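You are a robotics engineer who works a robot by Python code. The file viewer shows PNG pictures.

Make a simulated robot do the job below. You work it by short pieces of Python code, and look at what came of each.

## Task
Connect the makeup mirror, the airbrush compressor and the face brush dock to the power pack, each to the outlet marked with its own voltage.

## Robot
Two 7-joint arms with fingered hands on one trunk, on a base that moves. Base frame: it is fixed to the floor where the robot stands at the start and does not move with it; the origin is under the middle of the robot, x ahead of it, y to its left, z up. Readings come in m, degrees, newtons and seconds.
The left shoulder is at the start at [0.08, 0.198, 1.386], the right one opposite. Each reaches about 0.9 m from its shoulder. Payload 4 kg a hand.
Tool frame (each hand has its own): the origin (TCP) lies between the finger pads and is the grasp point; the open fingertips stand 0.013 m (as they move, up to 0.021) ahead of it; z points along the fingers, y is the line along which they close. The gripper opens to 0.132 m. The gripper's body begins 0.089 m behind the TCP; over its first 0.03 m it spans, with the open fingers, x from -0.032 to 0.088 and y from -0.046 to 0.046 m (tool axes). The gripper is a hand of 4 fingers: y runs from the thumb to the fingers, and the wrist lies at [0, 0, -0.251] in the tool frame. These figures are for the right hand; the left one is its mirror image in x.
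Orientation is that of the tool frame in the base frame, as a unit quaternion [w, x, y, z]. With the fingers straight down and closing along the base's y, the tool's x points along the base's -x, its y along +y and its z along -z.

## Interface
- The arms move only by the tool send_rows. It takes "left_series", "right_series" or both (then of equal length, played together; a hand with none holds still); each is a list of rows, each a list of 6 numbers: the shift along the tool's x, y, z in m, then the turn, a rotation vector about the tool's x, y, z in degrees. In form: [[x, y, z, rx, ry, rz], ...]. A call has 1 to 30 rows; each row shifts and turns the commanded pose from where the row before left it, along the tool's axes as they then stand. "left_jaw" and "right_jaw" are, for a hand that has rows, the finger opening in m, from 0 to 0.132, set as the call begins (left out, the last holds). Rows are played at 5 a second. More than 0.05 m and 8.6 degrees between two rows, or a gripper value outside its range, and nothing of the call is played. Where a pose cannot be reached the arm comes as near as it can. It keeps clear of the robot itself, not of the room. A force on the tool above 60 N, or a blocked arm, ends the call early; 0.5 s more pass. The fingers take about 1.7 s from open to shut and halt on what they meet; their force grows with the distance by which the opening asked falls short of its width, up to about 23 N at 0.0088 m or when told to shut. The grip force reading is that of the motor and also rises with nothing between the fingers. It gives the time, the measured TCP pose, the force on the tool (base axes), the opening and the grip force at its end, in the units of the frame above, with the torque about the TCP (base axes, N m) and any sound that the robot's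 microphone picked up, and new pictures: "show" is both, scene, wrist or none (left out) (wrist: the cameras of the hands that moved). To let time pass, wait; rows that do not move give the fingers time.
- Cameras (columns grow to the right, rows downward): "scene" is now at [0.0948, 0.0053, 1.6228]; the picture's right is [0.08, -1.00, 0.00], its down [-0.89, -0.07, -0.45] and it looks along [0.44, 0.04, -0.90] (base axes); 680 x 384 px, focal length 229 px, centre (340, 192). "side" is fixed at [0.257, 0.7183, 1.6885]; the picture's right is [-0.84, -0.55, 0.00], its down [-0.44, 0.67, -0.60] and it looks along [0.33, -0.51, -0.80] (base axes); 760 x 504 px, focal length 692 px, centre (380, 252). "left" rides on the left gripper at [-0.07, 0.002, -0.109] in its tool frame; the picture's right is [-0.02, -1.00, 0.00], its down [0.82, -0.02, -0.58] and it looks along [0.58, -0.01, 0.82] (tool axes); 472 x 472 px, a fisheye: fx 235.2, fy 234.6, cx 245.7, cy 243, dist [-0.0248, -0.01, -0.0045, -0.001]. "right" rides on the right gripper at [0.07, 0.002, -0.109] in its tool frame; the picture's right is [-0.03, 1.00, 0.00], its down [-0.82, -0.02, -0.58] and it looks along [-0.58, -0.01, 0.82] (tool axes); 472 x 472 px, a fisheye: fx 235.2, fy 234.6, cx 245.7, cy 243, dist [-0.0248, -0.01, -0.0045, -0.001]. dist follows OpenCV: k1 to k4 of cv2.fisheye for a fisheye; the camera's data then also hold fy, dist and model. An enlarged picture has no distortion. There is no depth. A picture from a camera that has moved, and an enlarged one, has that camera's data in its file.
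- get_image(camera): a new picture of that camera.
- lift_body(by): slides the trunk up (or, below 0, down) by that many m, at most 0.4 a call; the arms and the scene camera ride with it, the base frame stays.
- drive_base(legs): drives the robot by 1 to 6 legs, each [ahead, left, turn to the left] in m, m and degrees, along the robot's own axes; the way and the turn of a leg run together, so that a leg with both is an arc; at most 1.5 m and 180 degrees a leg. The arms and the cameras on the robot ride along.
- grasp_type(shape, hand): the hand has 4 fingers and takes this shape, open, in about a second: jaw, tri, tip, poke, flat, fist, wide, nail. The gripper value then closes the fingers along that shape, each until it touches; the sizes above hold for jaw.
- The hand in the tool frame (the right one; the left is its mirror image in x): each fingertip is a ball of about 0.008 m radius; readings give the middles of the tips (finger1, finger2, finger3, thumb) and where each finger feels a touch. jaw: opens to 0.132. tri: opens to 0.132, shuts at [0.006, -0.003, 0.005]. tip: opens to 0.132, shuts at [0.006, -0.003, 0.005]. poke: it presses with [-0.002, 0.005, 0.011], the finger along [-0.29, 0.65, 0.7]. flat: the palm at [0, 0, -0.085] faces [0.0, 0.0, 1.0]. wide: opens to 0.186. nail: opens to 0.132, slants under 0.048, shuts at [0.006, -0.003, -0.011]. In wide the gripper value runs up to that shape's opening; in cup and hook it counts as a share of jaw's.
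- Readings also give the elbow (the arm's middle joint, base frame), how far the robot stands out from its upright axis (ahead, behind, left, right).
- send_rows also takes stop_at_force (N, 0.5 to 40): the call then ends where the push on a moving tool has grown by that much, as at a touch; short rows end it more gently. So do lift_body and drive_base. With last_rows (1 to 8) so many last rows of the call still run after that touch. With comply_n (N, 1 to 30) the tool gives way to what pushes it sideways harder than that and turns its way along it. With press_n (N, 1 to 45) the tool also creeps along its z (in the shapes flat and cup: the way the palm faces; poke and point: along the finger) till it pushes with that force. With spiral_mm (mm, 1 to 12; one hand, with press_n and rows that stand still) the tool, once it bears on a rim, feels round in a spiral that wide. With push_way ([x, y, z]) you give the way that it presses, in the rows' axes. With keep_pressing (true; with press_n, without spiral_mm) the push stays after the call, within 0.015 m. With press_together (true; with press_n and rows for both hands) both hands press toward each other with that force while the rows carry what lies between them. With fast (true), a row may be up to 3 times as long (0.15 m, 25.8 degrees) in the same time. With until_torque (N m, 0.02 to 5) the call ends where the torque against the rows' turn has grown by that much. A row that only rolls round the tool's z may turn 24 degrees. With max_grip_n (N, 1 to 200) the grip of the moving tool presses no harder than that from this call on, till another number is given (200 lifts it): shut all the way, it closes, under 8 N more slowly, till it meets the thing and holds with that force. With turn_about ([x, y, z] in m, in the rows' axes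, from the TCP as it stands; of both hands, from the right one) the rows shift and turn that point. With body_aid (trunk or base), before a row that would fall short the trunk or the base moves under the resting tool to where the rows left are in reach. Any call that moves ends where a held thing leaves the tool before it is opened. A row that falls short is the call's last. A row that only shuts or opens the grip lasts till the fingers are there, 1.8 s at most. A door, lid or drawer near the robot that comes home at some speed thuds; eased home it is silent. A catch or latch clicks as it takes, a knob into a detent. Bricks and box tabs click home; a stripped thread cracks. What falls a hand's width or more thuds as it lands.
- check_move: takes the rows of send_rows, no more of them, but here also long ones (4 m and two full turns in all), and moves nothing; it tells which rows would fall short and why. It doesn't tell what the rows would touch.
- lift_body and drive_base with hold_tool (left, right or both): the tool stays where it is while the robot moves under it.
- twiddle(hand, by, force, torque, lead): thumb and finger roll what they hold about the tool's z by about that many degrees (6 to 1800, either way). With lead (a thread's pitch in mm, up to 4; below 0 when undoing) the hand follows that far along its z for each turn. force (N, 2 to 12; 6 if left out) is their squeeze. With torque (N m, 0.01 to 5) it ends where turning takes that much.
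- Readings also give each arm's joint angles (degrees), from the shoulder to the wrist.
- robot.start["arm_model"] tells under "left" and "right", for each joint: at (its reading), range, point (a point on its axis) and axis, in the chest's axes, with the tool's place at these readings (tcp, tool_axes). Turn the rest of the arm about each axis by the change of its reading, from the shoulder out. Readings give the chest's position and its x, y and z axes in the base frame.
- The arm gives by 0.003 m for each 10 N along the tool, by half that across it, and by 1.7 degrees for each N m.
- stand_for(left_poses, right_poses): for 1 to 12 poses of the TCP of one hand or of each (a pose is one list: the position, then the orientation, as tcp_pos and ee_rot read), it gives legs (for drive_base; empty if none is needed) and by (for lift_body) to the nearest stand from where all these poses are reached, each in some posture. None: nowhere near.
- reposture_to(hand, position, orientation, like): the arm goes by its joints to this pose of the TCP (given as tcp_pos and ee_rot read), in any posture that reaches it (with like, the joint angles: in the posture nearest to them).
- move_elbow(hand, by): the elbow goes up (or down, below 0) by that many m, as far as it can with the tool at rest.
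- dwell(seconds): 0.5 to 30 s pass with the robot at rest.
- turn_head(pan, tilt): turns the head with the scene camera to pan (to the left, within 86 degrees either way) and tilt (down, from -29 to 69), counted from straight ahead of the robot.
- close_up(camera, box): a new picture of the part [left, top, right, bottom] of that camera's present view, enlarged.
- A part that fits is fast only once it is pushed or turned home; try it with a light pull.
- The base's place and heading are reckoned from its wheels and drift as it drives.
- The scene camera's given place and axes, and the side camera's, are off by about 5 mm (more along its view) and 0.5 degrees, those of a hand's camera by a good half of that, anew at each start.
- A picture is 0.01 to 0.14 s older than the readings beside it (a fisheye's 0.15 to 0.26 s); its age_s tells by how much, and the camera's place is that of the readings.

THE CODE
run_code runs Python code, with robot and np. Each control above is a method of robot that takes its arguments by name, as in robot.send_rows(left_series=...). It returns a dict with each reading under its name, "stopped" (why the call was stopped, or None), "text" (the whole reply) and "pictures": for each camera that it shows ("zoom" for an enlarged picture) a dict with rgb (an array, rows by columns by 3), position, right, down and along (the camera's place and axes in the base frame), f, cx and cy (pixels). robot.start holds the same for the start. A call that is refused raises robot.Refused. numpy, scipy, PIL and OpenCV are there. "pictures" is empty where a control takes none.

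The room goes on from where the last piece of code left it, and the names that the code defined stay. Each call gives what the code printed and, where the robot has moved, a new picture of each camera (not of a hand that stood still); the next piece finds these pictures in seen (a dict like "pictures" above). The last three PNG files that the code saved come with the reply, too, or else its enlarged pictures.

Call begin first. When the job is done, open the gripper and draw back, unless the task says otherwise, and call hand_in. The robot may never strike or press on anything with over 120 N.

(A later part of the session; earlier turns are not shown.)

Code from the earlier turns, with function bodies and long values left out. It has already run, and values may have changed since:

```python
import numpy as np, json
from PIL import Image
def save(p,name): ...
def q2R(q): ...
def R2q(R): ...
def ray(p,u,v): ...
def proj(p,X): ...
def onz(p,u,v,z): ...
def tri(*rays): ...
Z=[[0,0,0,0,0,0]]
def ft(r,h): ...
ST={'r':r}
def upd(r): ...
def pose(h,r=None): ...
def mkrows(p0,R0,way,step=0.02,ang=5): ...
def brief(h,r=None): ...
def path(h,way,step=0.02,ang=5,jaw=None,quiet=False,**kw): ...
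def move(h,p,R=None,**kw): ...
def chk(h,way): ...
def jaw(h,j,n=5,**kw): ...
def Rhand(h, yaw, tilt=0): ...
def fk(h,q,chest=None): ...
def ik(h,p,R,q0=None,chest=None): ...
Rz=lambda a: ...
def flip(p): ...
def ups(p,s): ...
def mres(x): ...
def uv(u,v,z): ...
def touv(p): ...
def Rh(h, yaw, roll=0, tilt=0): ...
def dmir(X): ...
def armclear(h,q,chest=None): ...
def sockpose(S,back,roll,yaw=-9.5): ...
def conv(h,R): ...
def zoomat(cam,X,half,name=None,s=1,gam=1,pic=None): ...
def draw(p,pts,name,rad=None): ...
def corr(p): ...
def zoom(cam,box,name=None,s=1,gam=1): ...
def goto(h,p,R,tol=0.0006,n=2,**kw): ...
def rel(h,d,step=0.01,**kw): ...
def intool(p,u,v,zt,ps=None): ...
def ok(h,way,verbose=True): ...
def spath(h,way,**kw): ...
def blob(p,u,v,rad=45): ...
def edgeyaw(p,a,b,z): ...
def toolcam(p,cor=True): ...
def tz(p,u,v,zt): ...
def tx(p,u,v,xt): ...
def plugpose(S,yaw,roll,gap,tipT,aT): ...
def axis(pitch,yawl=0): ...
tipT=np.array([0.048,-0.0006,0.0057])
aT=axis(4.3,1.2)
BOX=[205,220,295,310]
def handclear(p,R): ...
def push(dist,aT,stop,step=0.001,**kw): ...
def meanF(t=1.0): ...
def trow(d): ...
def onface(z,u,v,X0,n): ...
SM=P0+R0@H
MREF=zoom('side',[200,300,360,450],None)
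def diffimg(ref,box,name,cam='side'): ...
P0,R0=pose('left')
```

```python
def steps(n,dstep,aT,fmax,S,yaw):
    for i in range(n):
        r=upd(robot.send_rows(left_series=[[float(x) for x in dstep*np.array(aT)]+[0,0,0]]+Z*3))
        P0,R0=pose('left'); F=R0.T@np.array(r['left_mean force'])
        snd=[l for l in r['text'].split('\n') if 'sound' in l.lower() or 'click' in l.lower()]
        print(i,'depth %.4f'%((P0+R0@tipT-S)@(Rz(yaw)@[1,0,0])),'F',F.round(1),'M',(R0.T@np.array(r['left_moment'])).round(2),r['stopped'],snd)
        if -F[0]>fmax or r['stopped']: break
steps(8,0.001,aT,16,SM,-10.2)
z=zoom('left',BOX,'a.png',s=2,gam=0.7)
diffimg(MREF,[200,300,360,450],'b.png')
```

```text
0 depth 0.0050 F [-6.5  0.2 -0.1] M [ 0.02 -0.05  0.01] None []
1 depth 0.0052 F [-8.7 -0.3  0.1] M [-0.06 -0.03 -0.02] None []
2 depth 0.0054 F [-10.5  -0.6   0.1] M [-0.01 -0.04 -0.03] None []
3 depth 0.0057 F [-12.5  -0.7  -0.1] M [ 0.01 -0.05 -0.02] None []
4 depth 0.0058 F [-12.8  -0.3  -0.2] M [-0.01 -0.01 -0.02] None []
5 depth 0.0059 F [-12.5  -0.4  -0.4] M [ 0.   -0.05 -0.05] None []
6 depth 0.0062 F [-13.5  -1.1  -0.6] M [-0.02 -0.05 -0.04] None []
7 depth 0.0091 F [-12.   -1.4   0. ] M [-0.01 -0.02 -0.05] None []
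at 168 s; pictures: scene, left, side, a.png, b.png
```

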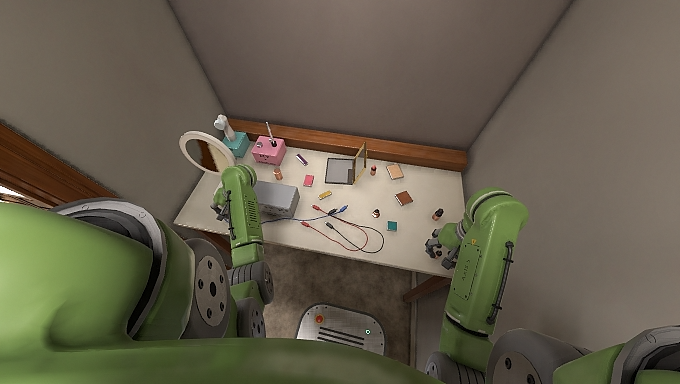

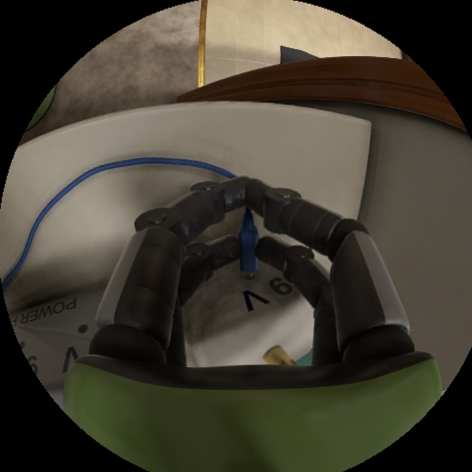

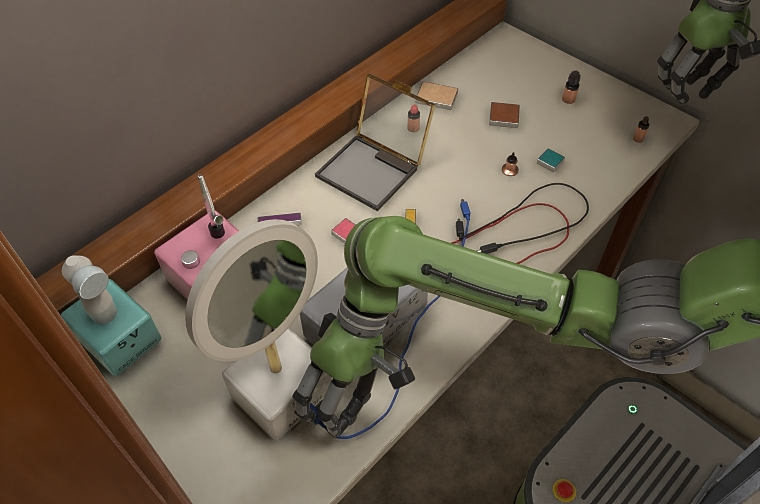

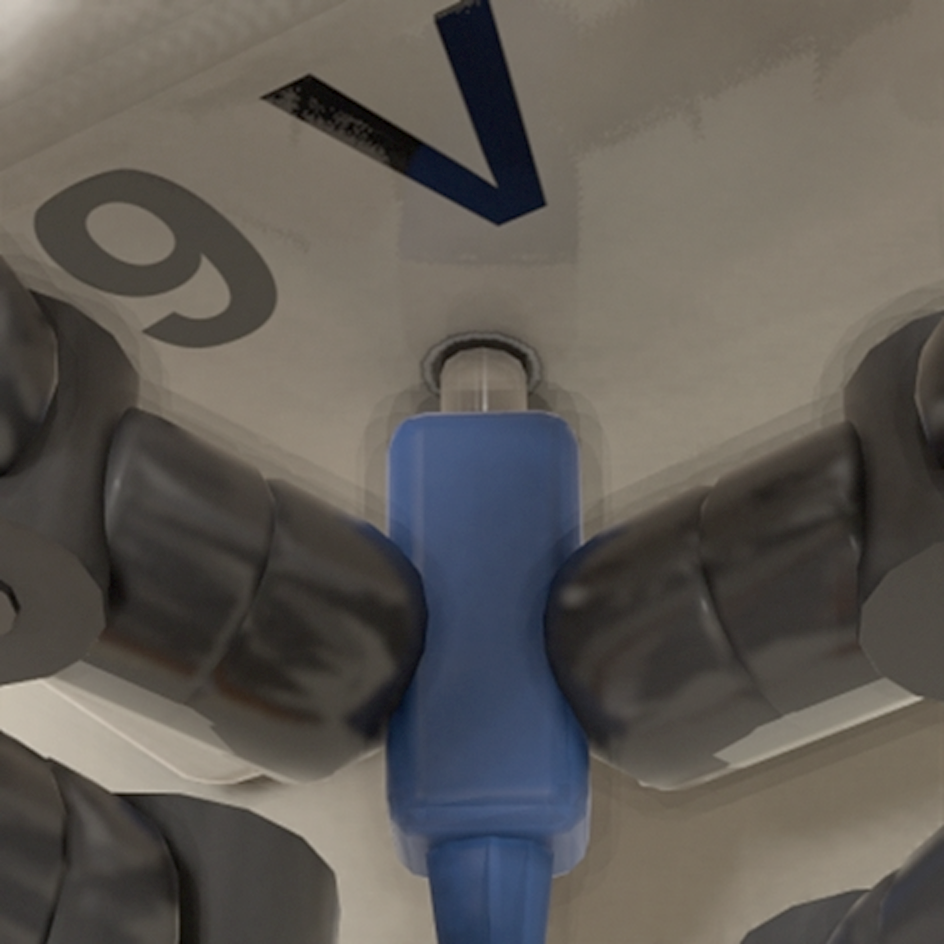

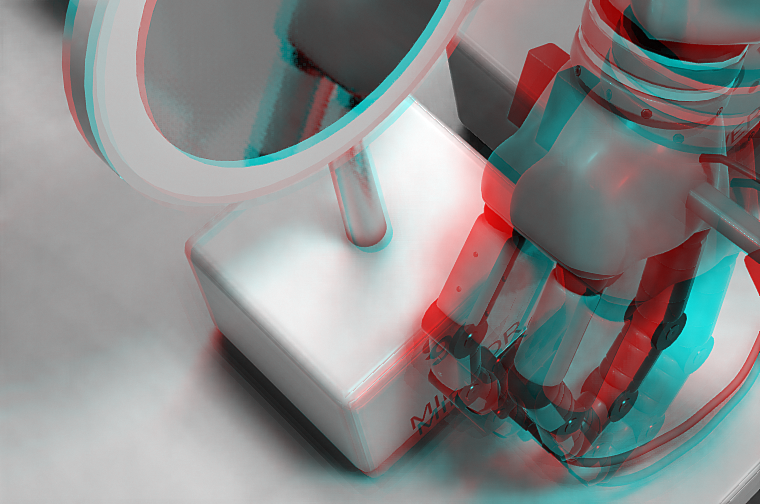

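```python
def twistrows(ang,n,adv,aT):
    return [[float(x) for x in np.r_[np.array(aT)*adv/n,np.array(aT)*ang/n]] for _ in range(n)]
def twist(seq,aT,tipT,**kw):
    rows=[]
    for ang,n,adv in seq: rows+=twistrows(ang,n,adv,aT)
    r=upd(robot.send_rows(left_series=rows+Z*3,turn_about=[float(x) for x in tipT],**kw))
    P0,R0=pose('left'); F=R0.T@np.array(r.get('left_mean force',r['left_wrist_force']))
    snd=[l for l in r['text'].split('\n') if 'sound' in l.lower() or 'click' in l.lower()]
    print('tip',P0+R0@tipT,'F',F.round(1),r['stopped'],snd); return r
tipT=tipT-0.0013*aT
trow(-0.0015*aT); meanF()
z0=zoom('left',BOX,'a.png',s=1,gam=0.7)
twist([(-8,3,0),(10,4,0),(-10,4,0),(8,3,0)],aT,tipT)
z=zoom('left',BOX,'b.png',s=1,gam=0.7)
diffimg(MREF,[200,300,360,450],'c.png')
```

```text
mean F tool [-9.9882 -0.9015  0.2537]
tip [0.5669 0.4475 0.8395] F [-7.4 -0.4 -0.6] None []
at 173 s; pictures: scene, side, a.png, b.png, c.png
```

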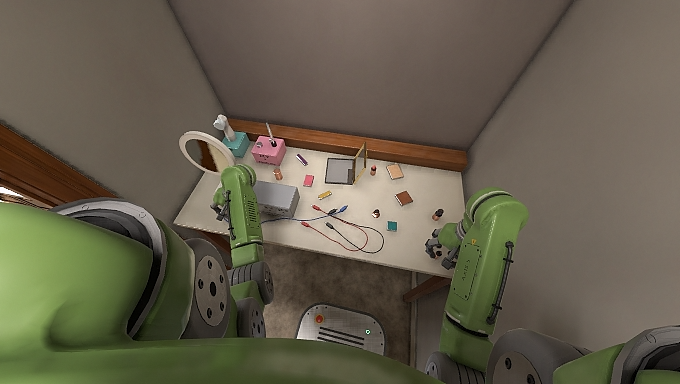

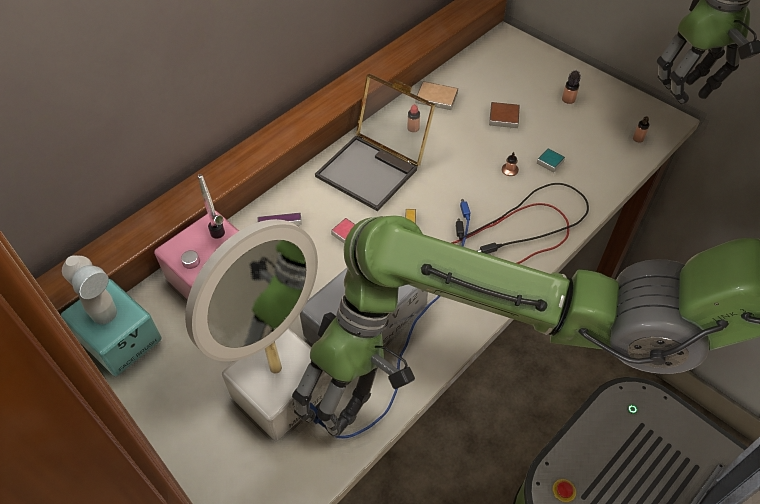

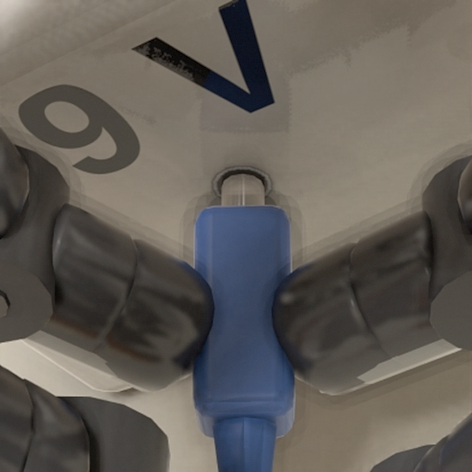

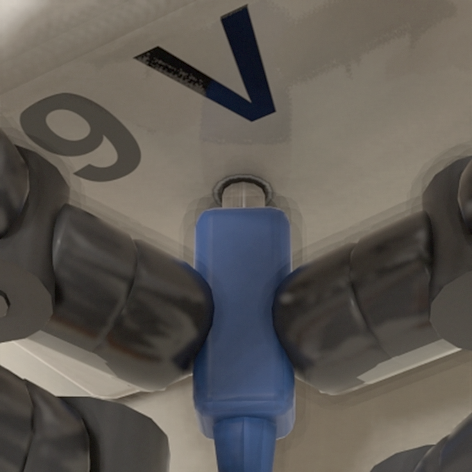

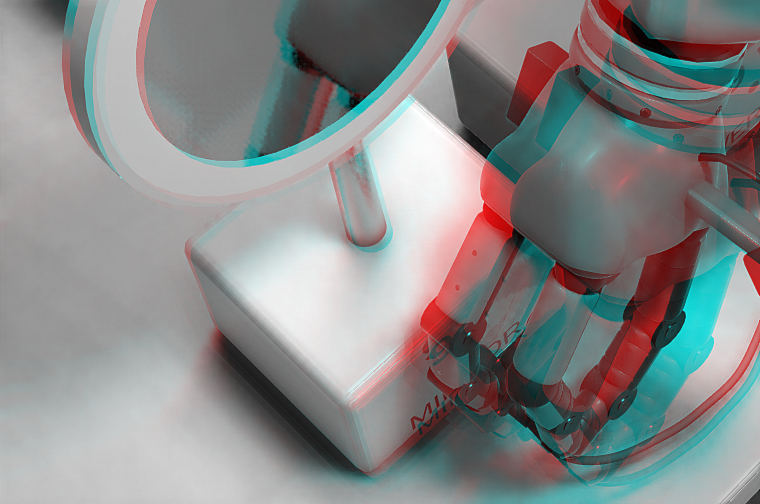

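```python
twist([(-8,2,0),(12,3,0),(-12,3,0),(12,3,0),(-12,3,0),(12,3,0),(-12,3,0),(8,2,0)],aT,tipT,press_n=10,push_way=[float(x) for x in aT])
print(ST['r']['text'][:700])
z=zoom('left',BOX,'b.png',s=2,gam=0.7)
diffimg(MREF,[200,300,360,450],'c.png')
```

```text
tip [0.5697 0.4462 0.8399] F [-9.  -0.7 -2. ] None []
clock: 178.1
left_tcp_pos: [0.5235, 0.4497, 0.8481]
left_ee_rot: [-0.278, 0.957, -0.084, -0.016]
left_wrist_force: [-10.5, 1.6, 2.2]
left_mean force: [-8.76, 0.84, 2.73]
left_moment: [-0.03, -0.01, 0.11]
left_opening: 0.0
left_grip_force: 23.2
left_shape: jaw
left_fingertips: [[-0.0179, 0.0041, 0.0056], [0.0183, 0.0113, 0.0039], [0.0182, -0.011, 0.0038], [-0.0177, -0.0007, 0.0024]]
left_touch: [-, [0.0179, 0.0058, 0.0041], [0.0194, -0.0059, 0.0038], -]
left_joint angles: [29.1, -10.2, 35.5, 73.2, 116.3, 105.6, 27.9]
left_elbow: [0.2255, 0.2271, 1.0522]
right_tcp_pos: [0.3266, -0.2628, 0.9808]
right_ee_rot: [-0.001, 0.337, 0.941, 0.0]
right_wrist_force: [-0.1, 0.5, 0.0]
right_mean force: [0.1
at 178 s; pictures: scene, side, b.png, c.png
```

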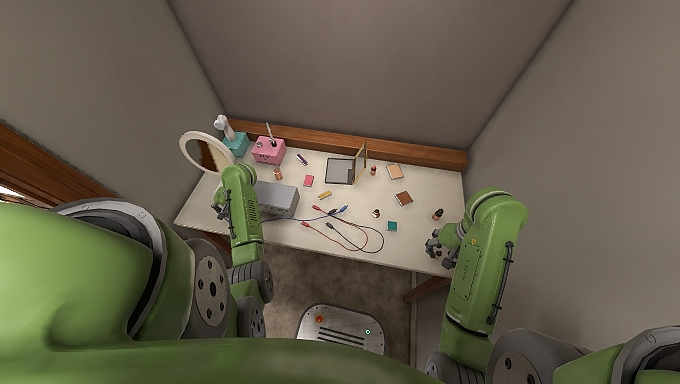

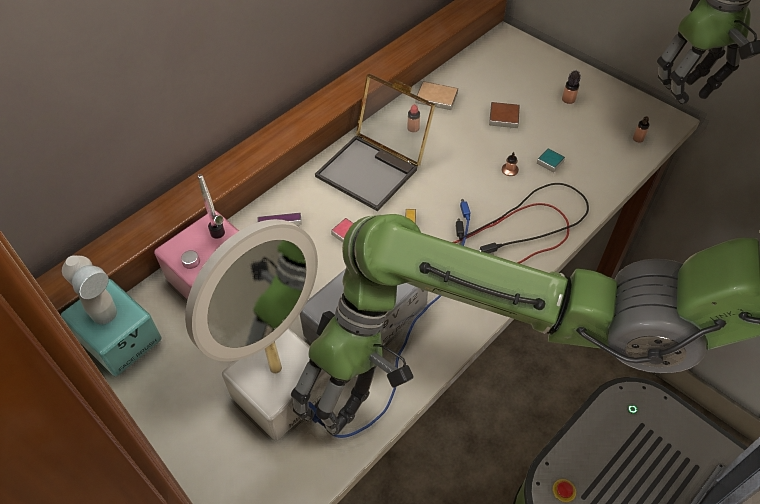

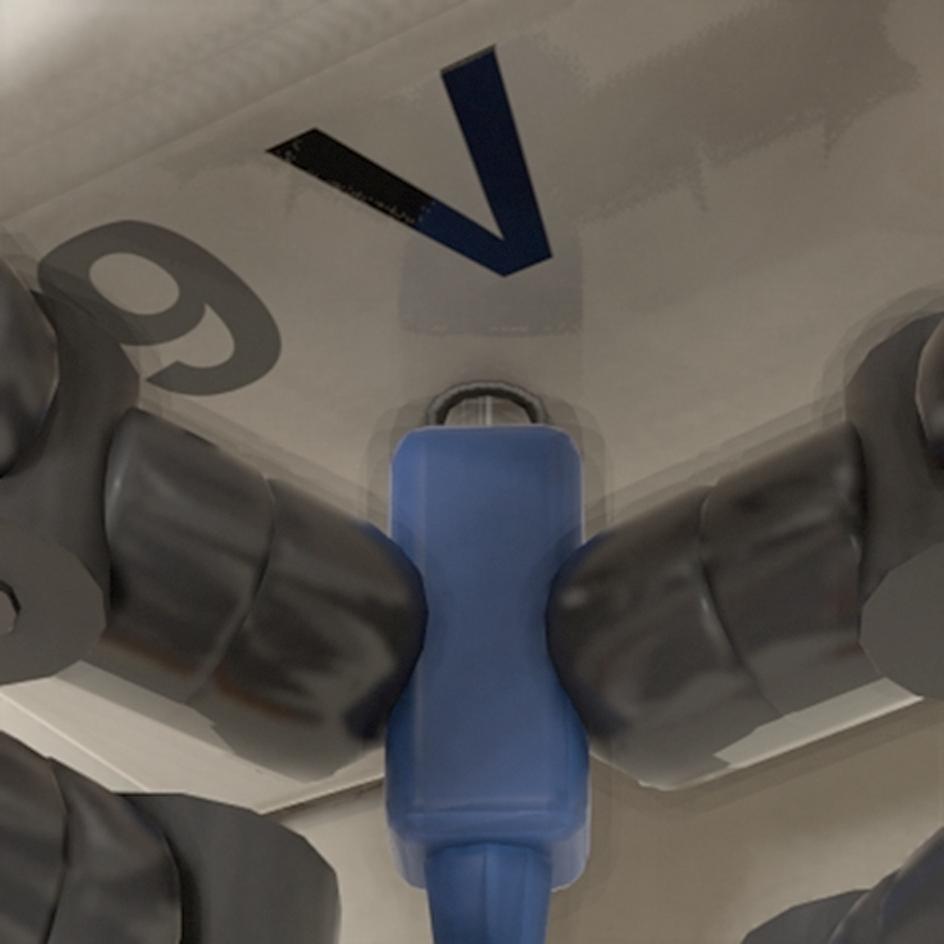

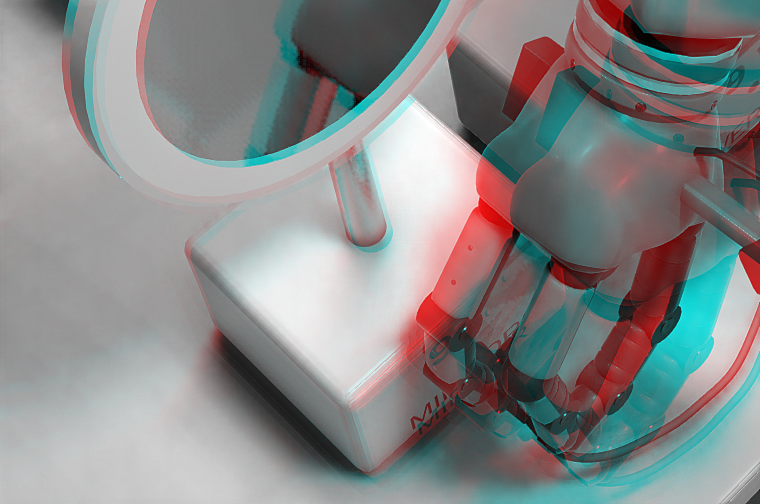

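```python
def wig(rowsin,F,**kw):
    rows=[[float(x) for x in r_] for r_ in rowsin]
    r=upd(robot.send_rows(left_series=rows+Z*3,press_n=F,push_way=[float(x) for x in aT],**kw))
    P0,R0=pose('left'); Fm=R0.T@np.array(r.get('left_mean force',r['left_wrist_force']))
    snd=[l for l in r['text'].split('\n') if 'sound' in l.lower() or 'click' in l.lower()]
    print('tip',P0+R0@tipT,'F',Fm.round(1),'M',(R0.T@np.array(r['left_moment'])).round(2),r['stopped'],snd); return r
for dz in (-0.0005,-0.0005,-0.0005,0.0005):
    wig([[0,-0.0001,dz,0,0,0]]+Z*3,8)
z=zoom('left',BOX,'b.png',s=2,gam=0.7)
```

```text
tip [0.5698 0.4462 0.8403] F [-8.  -0.1 -1.3] M [-0.03 -0.02  0.03] None []
tip [0.5696 0.4463 0.8409] F [-7.8 -0.1  0.1] M [-0.01 -0.06 -0.04] None []
tip [0.5698 0.4462 0.8409] F [-7.9 -0.1  0.1] M [ 0.02 -0.07  0.01] None []
tip [0.5698 0.4462 0.841 ] F [-7.7 -0.2  0.3] M [ 0.01 -0.04 -0.01] None []
at 185 s; pictures: scene, side, b.png
```

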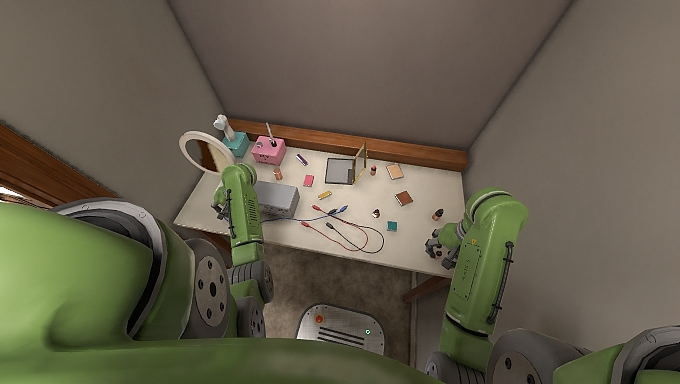

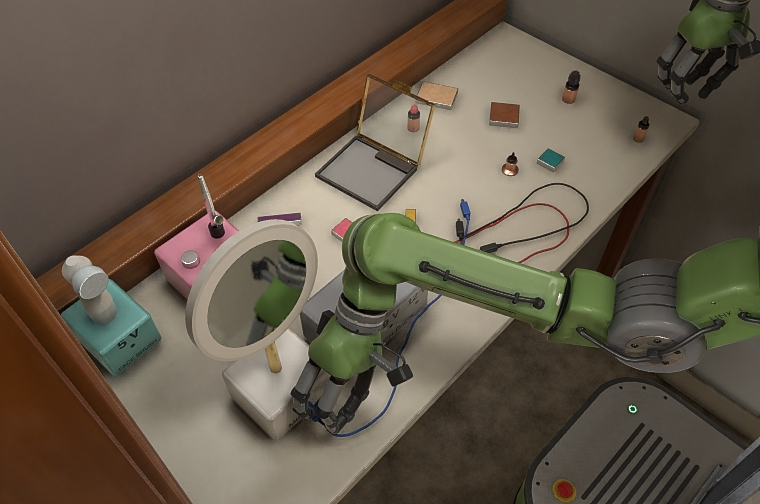

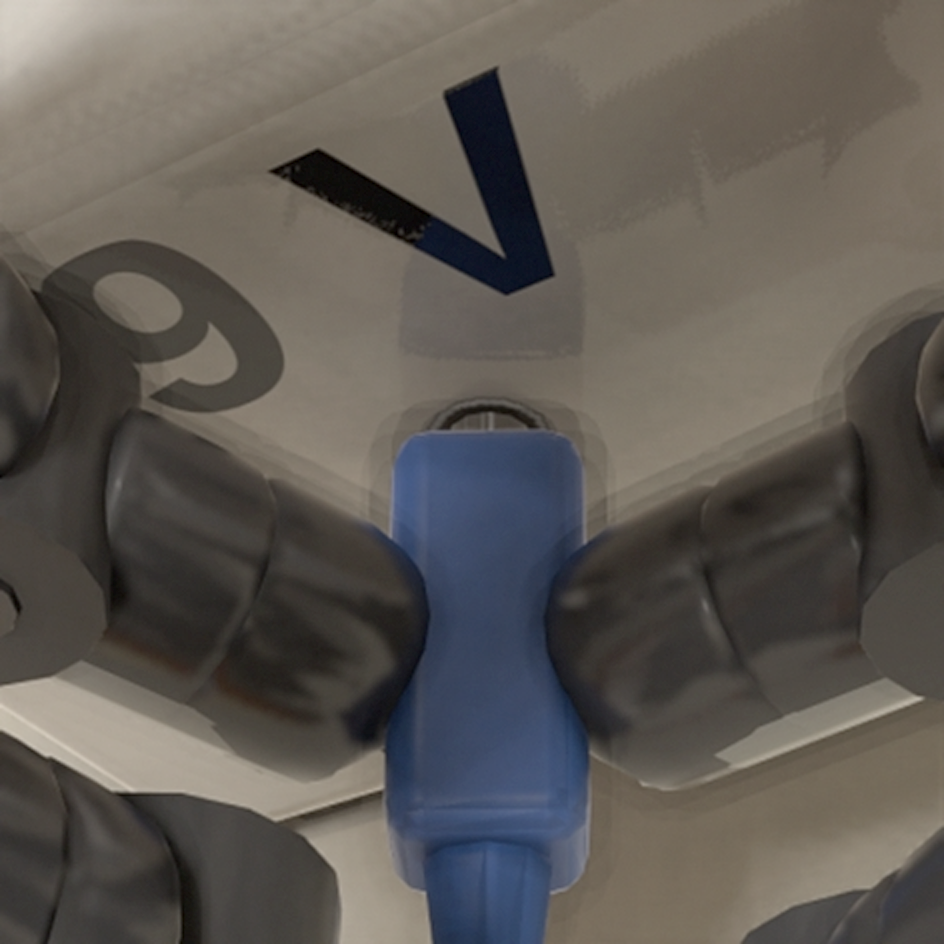

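```python
tipT=tipT-0.0014*aT
seq=[(-10,2,0)]+[(14,2,0),(-14,2,0)]*5+[(10,2,0)]
twist(seq,aT,tipT,press_n=10.5,push_way=[float(x) for x in aT]); brief('left')
z=zoom('left',BOX,'b.png',s=2,gam=0.7)
diffimg(MREF,[200,300,360,450],'c.png')
```

```text
tip [0.5721 0.446  0.8404] F [-10.2  -0.5  -2.5] None []
left p [0.5273 0.4492 0.8487] x [ 0.986 -0.149 -0.079] z [ 0.013  0.533 -0.846] F [-10.6, 1.0, 1.9] op 0.0 gf 23.7 stop None
   j [28.7, -8.8, 34.7, 72.7, 115.7, 106.5, 27.8] elb [0.23, 0.2273, 1.0517] chest [0.0355, 0.0266, 1.3532]
   >> left_touch: [-, [0.0177, 0.0057, 0.0042], [0.0187, -0.0066, 0.0043], -]
   >> heard: snap
at 190 s; pictures: scene, left, side, b.png, c.png
```

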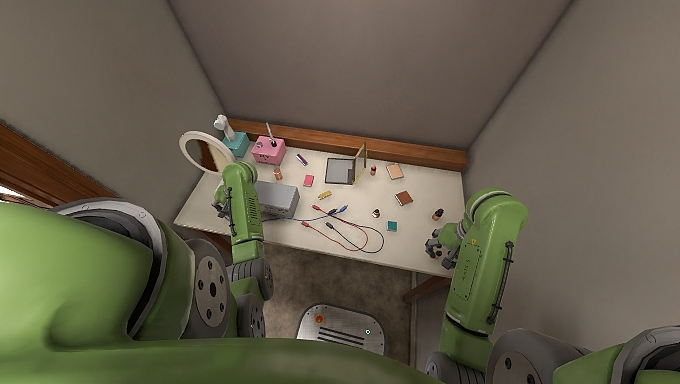

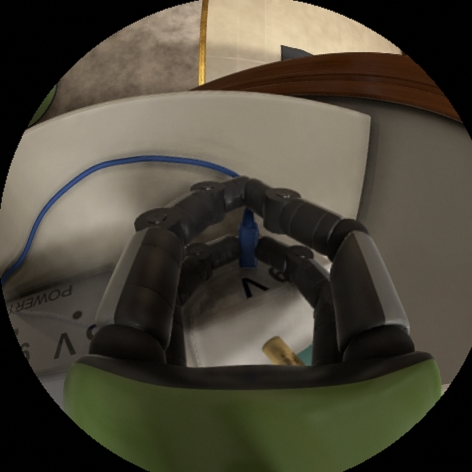

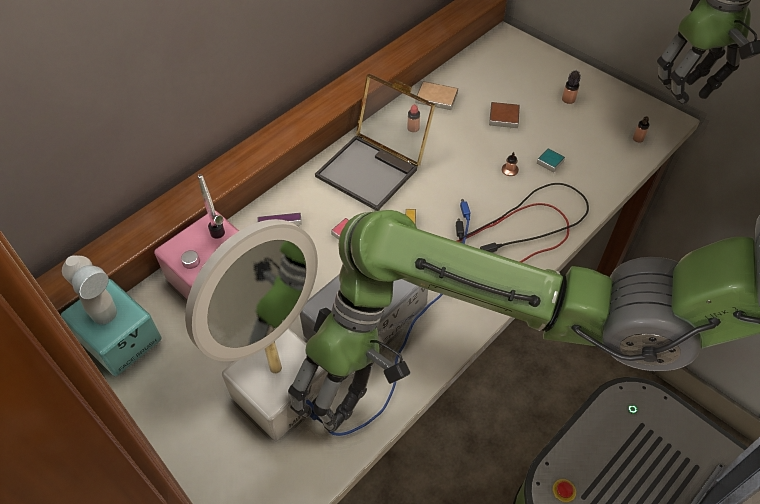

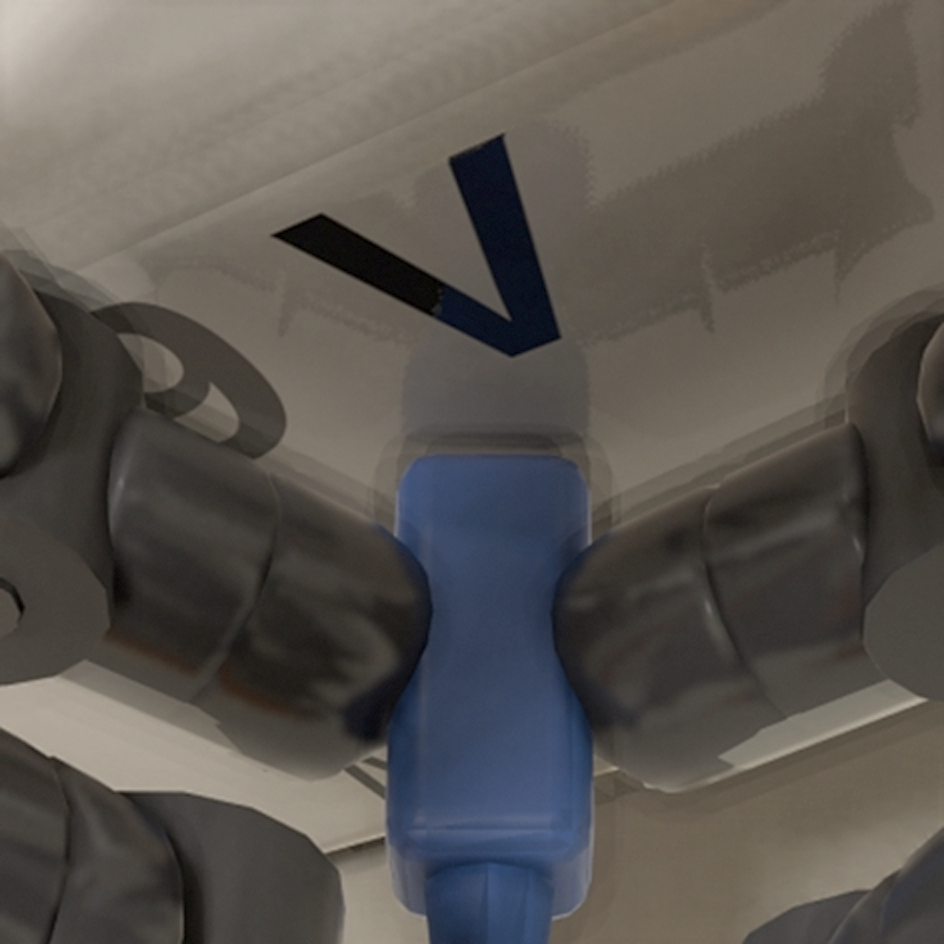

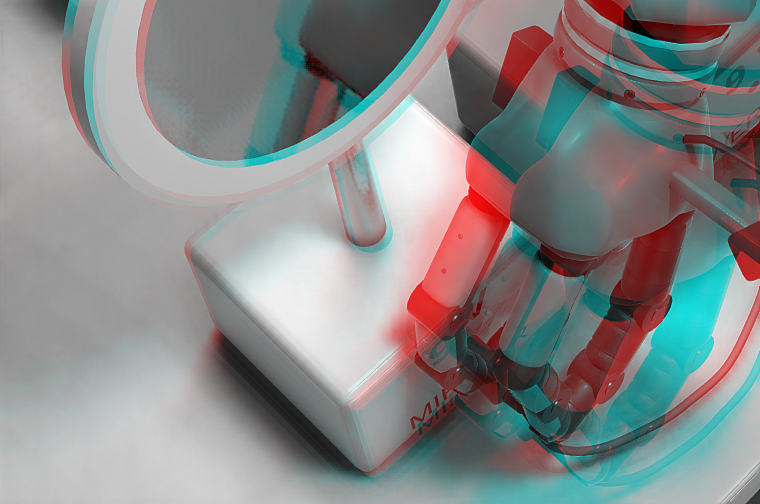

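```python
def heard(r): return [l for l in r['text'].split('\n') if 'heard' in l.lower()]
def relax(target=0.0,n=5):
    for i in range(n):
        r=upd(robot.send_rows(left_series=Z*4)); F=pose('left')[1].T@np.array(r['left_mean force']); print('F',F.round(1),heard(r))
        e=F-target*np.array([1,0,0])
        if np.abs(e).max()<0.7: break
        dd=np.clip(e*np.array([0.00035,0.0003,0.0003]),-0.003,0.003); trow(dd)
relax(0)
za=zoom('left',BOX,'a.png',s=1,gam=0.7)
relax(2.5,4)
zb=zoom('left',BOX,'b.png',s=1,gam=0.7)
relax(0,3)
```

```text
F [-10.4  -0.5  -2.4] []
F [-5.2  0.3 -1.8] []
F [-1.   0.5  0. ] []
F [-1.3  1.1 -0.1] []
F [ 1.7 -2.1 -0.3] []
F [ 1.3 -0.5 -0.1] []
F [ 0.6 -0.4  0.1] []
F [3.2 0.1 0.6] []
F [3.4 0.4 0.6] []
F [1.4 0.4 0.1] []
F [-2.5  1.4  0.1] []
at 205 s; pictures: scene, side, a.png, b.png
```

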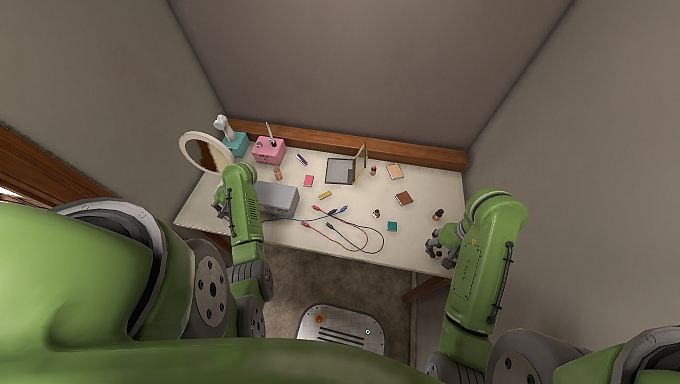

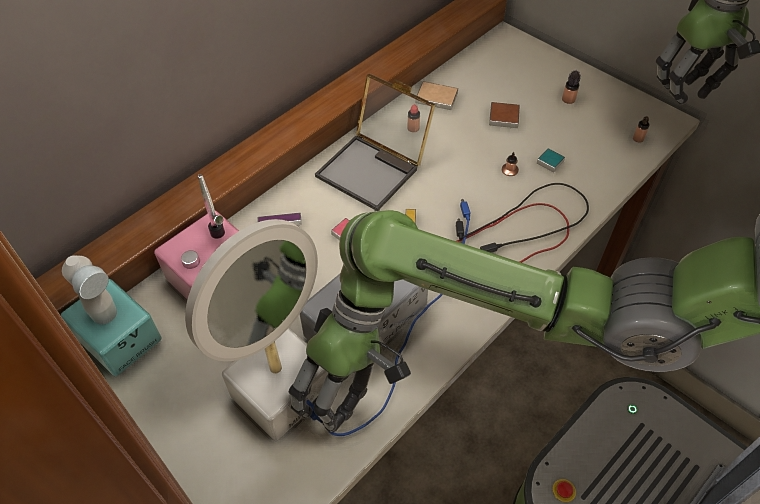

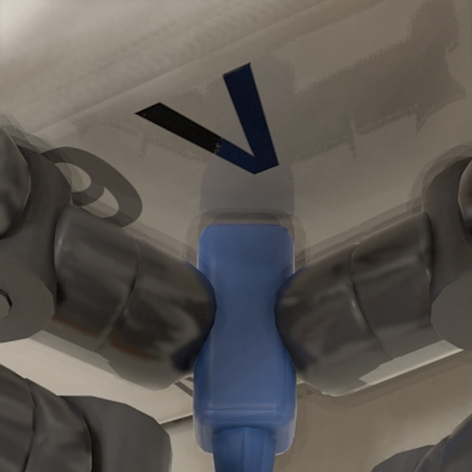

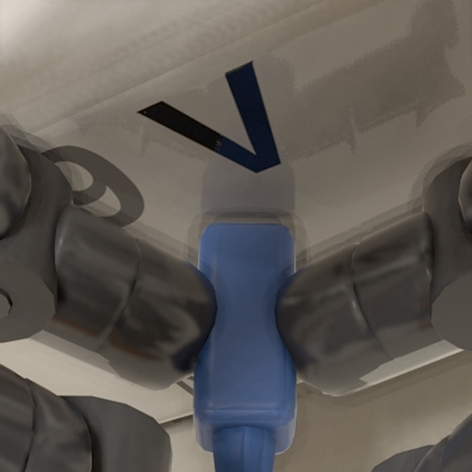

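```python
r=jaw('left',0.03,n=5); brief('left')
r=upd(robot.send_rows(left_series=[[-0.003,0,-0.003,0,0,0],[-0.002,0,-0.008,0,0,0],[-0.004,0,-0.01,0,0,0],[-0.01,0,-0.01,0,0,0],[-0.015,0,-0.01,0,0,0],[-0.015,0,-0.01,0,0,0]])); brief('left')
spath('left',[(np.array([0.44,0.30,0.93]),Rh('left',-10,10))],step=0.015)
za=zoom('side',[270,380,340,440],'a.png',s=1.3,gam=0.7)
zb=zoom('scene',[200,170,400,280],'b.png',s=1.5,gam=0.8)
```

```text
left p [0.5273 0.448  0.8501] x [ 0.985 -0.152 -0.077] z [ 0.016  0.533 -0.846] F [-0.3, -0.3, -0.4] op 0.0309 gf 0.1 stop None
   j [28.7, -9.5, 35.0, 73.5, 115.7, 106.5, 27.5] elb [0.2298, 0.2297, 1.0521] chest [0.037, 0.0274, 1.3523]
left p [0.4764 0.4293 0.8948] x [ 0.985 -0.152 -0.077] z [ 0.016  0.533 -0.846] F [0.3, 0.4, 0.0] op 0.0309 gf 0.1 stop None
   j [28.0, -23.1, 44.0, 86.3, 110.1, 117.1, 18.5] elb [0.1792, 0.2102, 1.0562] chest [0.037, 0.0274, 1.3523]
left p [0.441  0.2988 0.9312] x [ 0.984 -0.176 -0.002] z [ 0.03   0.175 -0.984] F [-0.5, 0.5, -0.3] op 0.0309 gf 0.2 stop None
   j [22.4, -38.0, 59.6, 94.4, 110.5, 146.7, 6.0] elb [0.1473, 0.2039, 1.0796] chest [0.0365, 0.0271, 1.3523]
at 211 s; pictures: scene, left, side, a.png, b.png
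```

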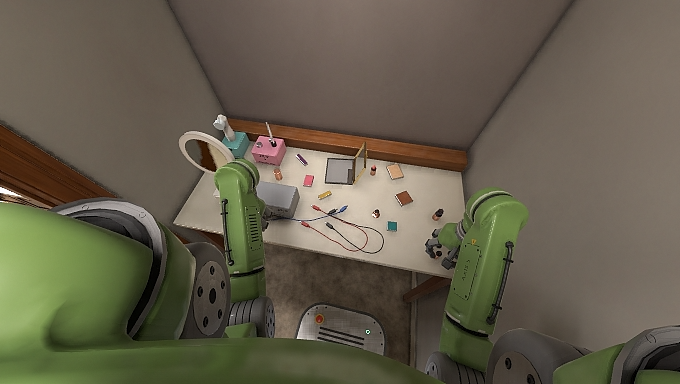

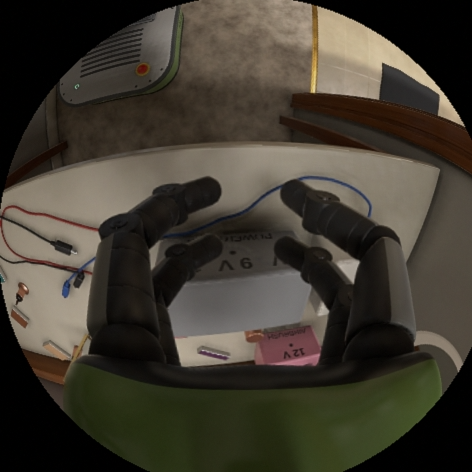

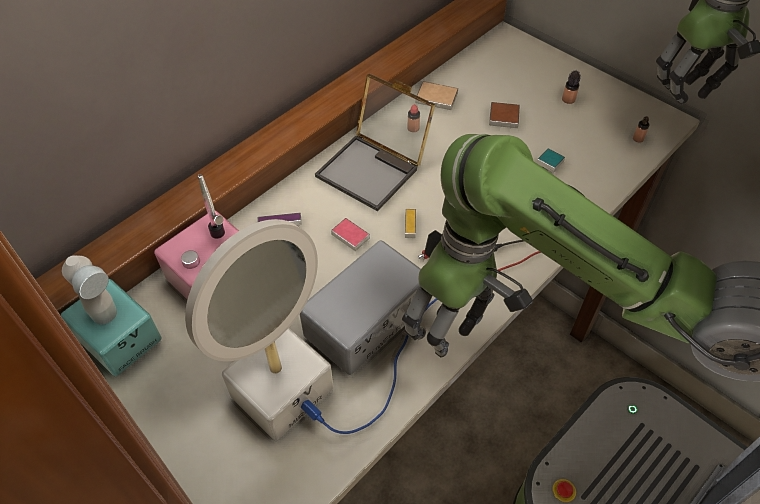

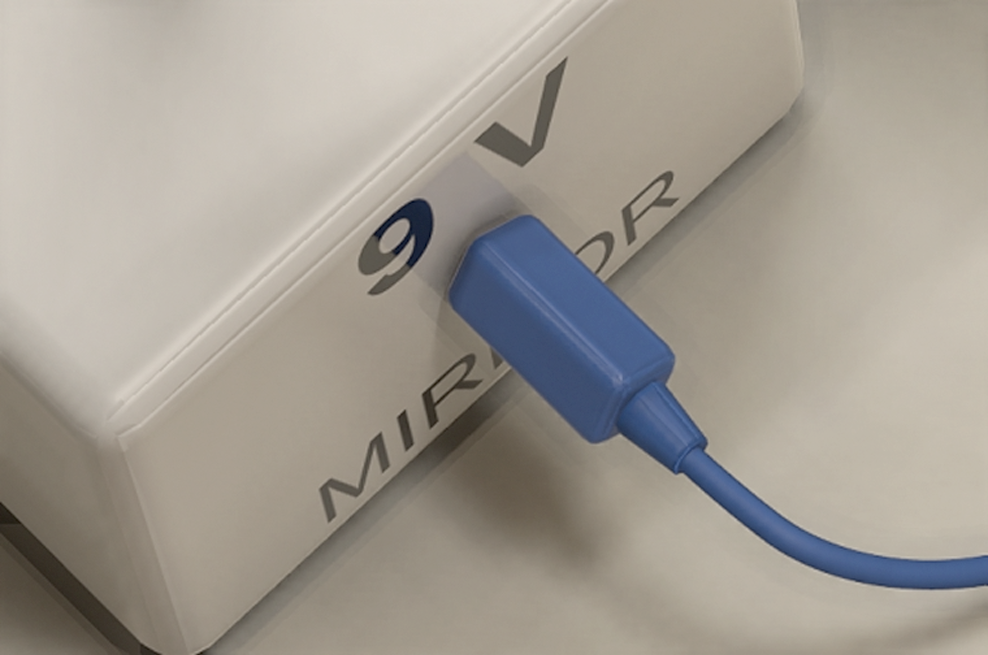

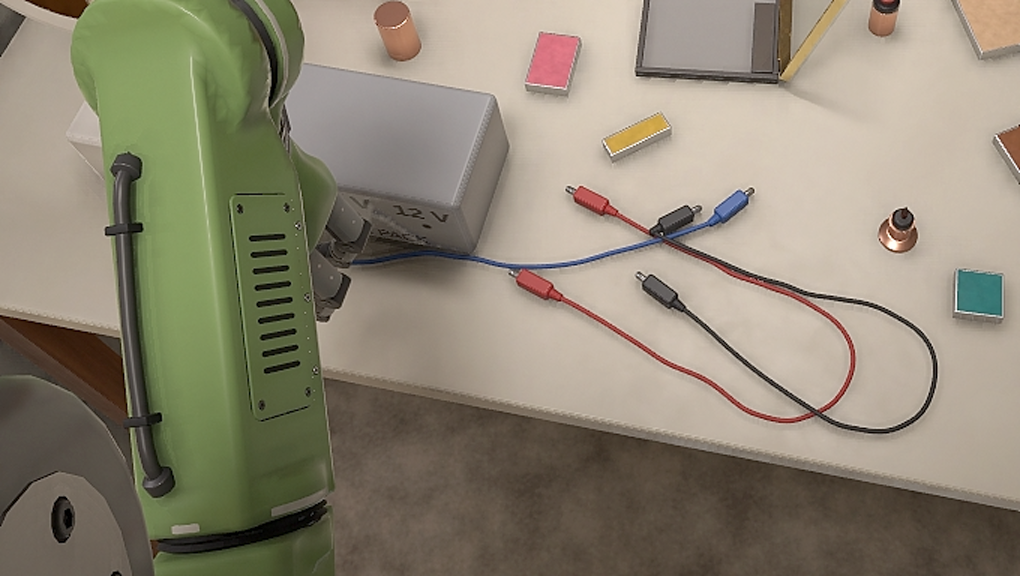

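```python
cb=onz(zb,732,205,0.808); print(cb, onz(zb,715,221,0.808), onz(zb,750,190,0.808), onz(zb,677,219,0.808))
spath('left',[(np.array([0.47,0.12,0.94]),Rh('left',-30)),(np.array([cb[0]-0.035,cb[1]+0.04,0.90]),Rh('left',-55))],step=0.02)
za=zoomat('left',cb+[-0.01,0.02,0],80,'a.png',s=2,gam=0.7)
```

```text
[0.5535 0.0071 0.808 ] [0.5398 0.0201 0.808 ] [ 0.5665 -0.0068  0.808 ] [0.5415 0.0489 0.808 ]
left p [0.5172 0.0473 0.8992] x [ 0.573 -0.819 -0.002] z [-0.002  0.001 -1.   ] F [0.4, -0.2, 0.2] op 0.0309 gf 0.0 stop None
   j [-11.4, -14.1, 53.1, 68.7, 127.6, 137.7, 6.0] elb [0.239, 0.1663, 1.0921] chest [0.0371, 0.025, 1.3643]
at 215 s; pictures: scene, left, side, a.png
```

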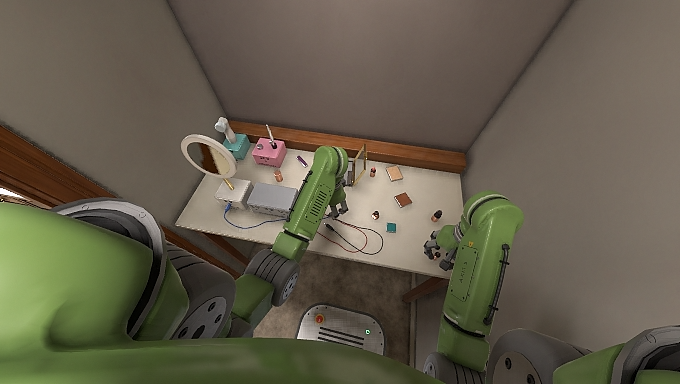

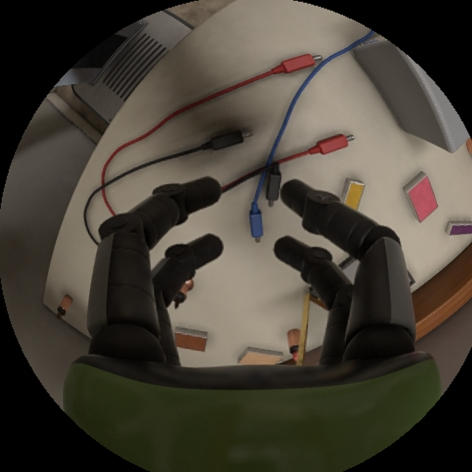

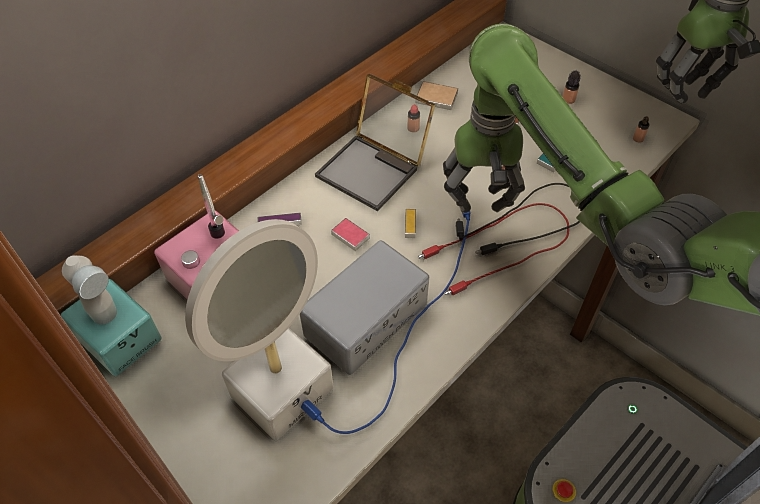

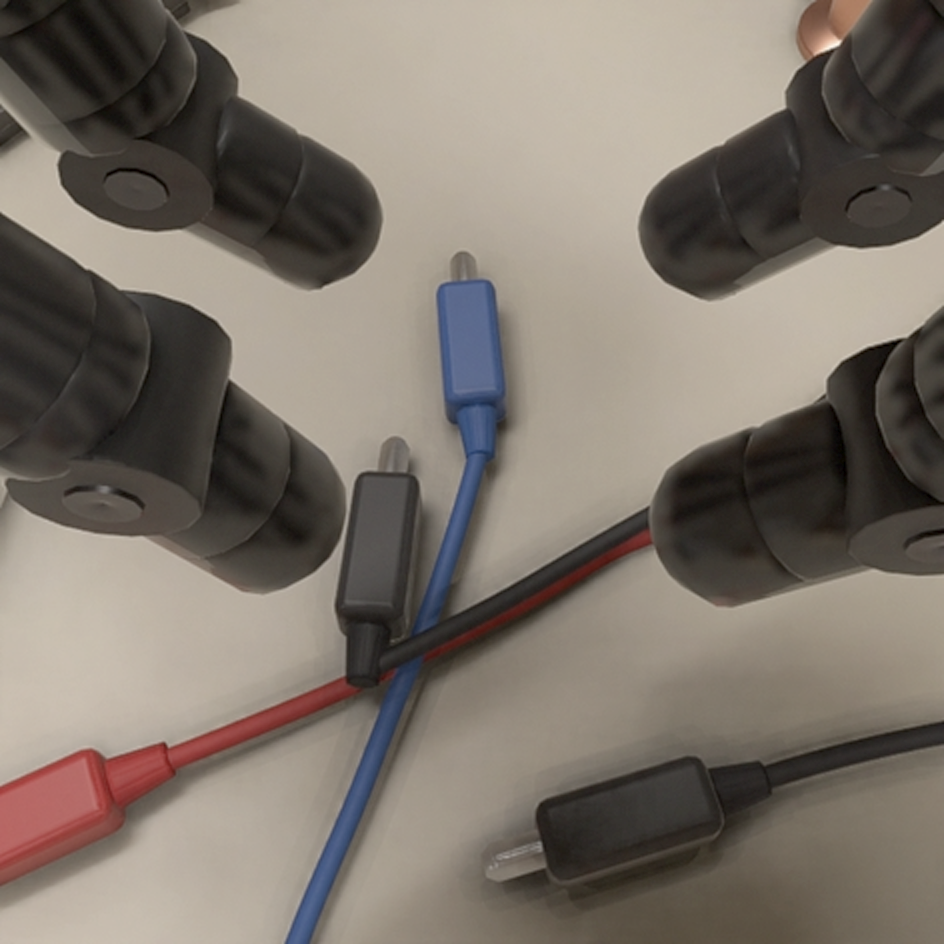

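```python
def wz(z,u,v,zw,ps=None):
    P0,R0=ps or pose('left'); o,dd=ray(toolcam(z),u,v); o=P0+R0@o; dd=R0@dd; return o+dd*(zw-o[2])/dd[2]
def plugfrom(z,fr,re,zw=0.812):
    a,b=wz(z,*fr,zw),wz(z,*re,zw); yaw=np.degrees(np.arctan2(a[1]-b[1],a[0]-b[0])); print('front',a,'rear',b,'len %.4f yaw %.1f'%(np.linalg.norm(a-b),yaw)); return a,yaw
BLU1=plugfrom(za,(464,283),(476,402))
fa,ya=plugfrom(za,(546,836),(712,786))
def hover(fa,ya,z=0.85,back=0.055,via=None):
    dd=Rz(ya)@[1,0,0]; p=fa-back*dd; p[2]=z
    way=(via or [])+[(np.array([p[0],p[1],max(z,0.89)]),Rh('left',ya)),(p,Rh('left',ya))]
    spath('left',way,step=0.015,ang=7,jaw=0.032)
    return zoom('left',[180,170,320,310],'a.png',s=2,gam=0.6)
z=hover(fa,ya,back=0.04)
```

```text
front [0.5633 0.0009 0.812 ] rear [0.5451 0.0205 0.812 ] len 0.0267 yaw -47.1
front [0.4917 0.0722 0.812 ] rear [0.4753 0.0514 0.812 ] len 0.0265 yaw 51.7
left p [0.469 0.042 0.85 ] x [0.621 0.784 0.   ] z [ 0.  0. -1.] F [-0.7, -1.0, 0.2] op 0.0322 gf 0.1 stop None
   j [-15.4, -9.9, 25.1, 91.9, 128.5, 136.5, 117.5] elb [0.1976, 0.1787, 1.0476] chest [0.0369, 0.0251, 1.3643]
at 219 s; pictures: scene, left, side, a.png
```

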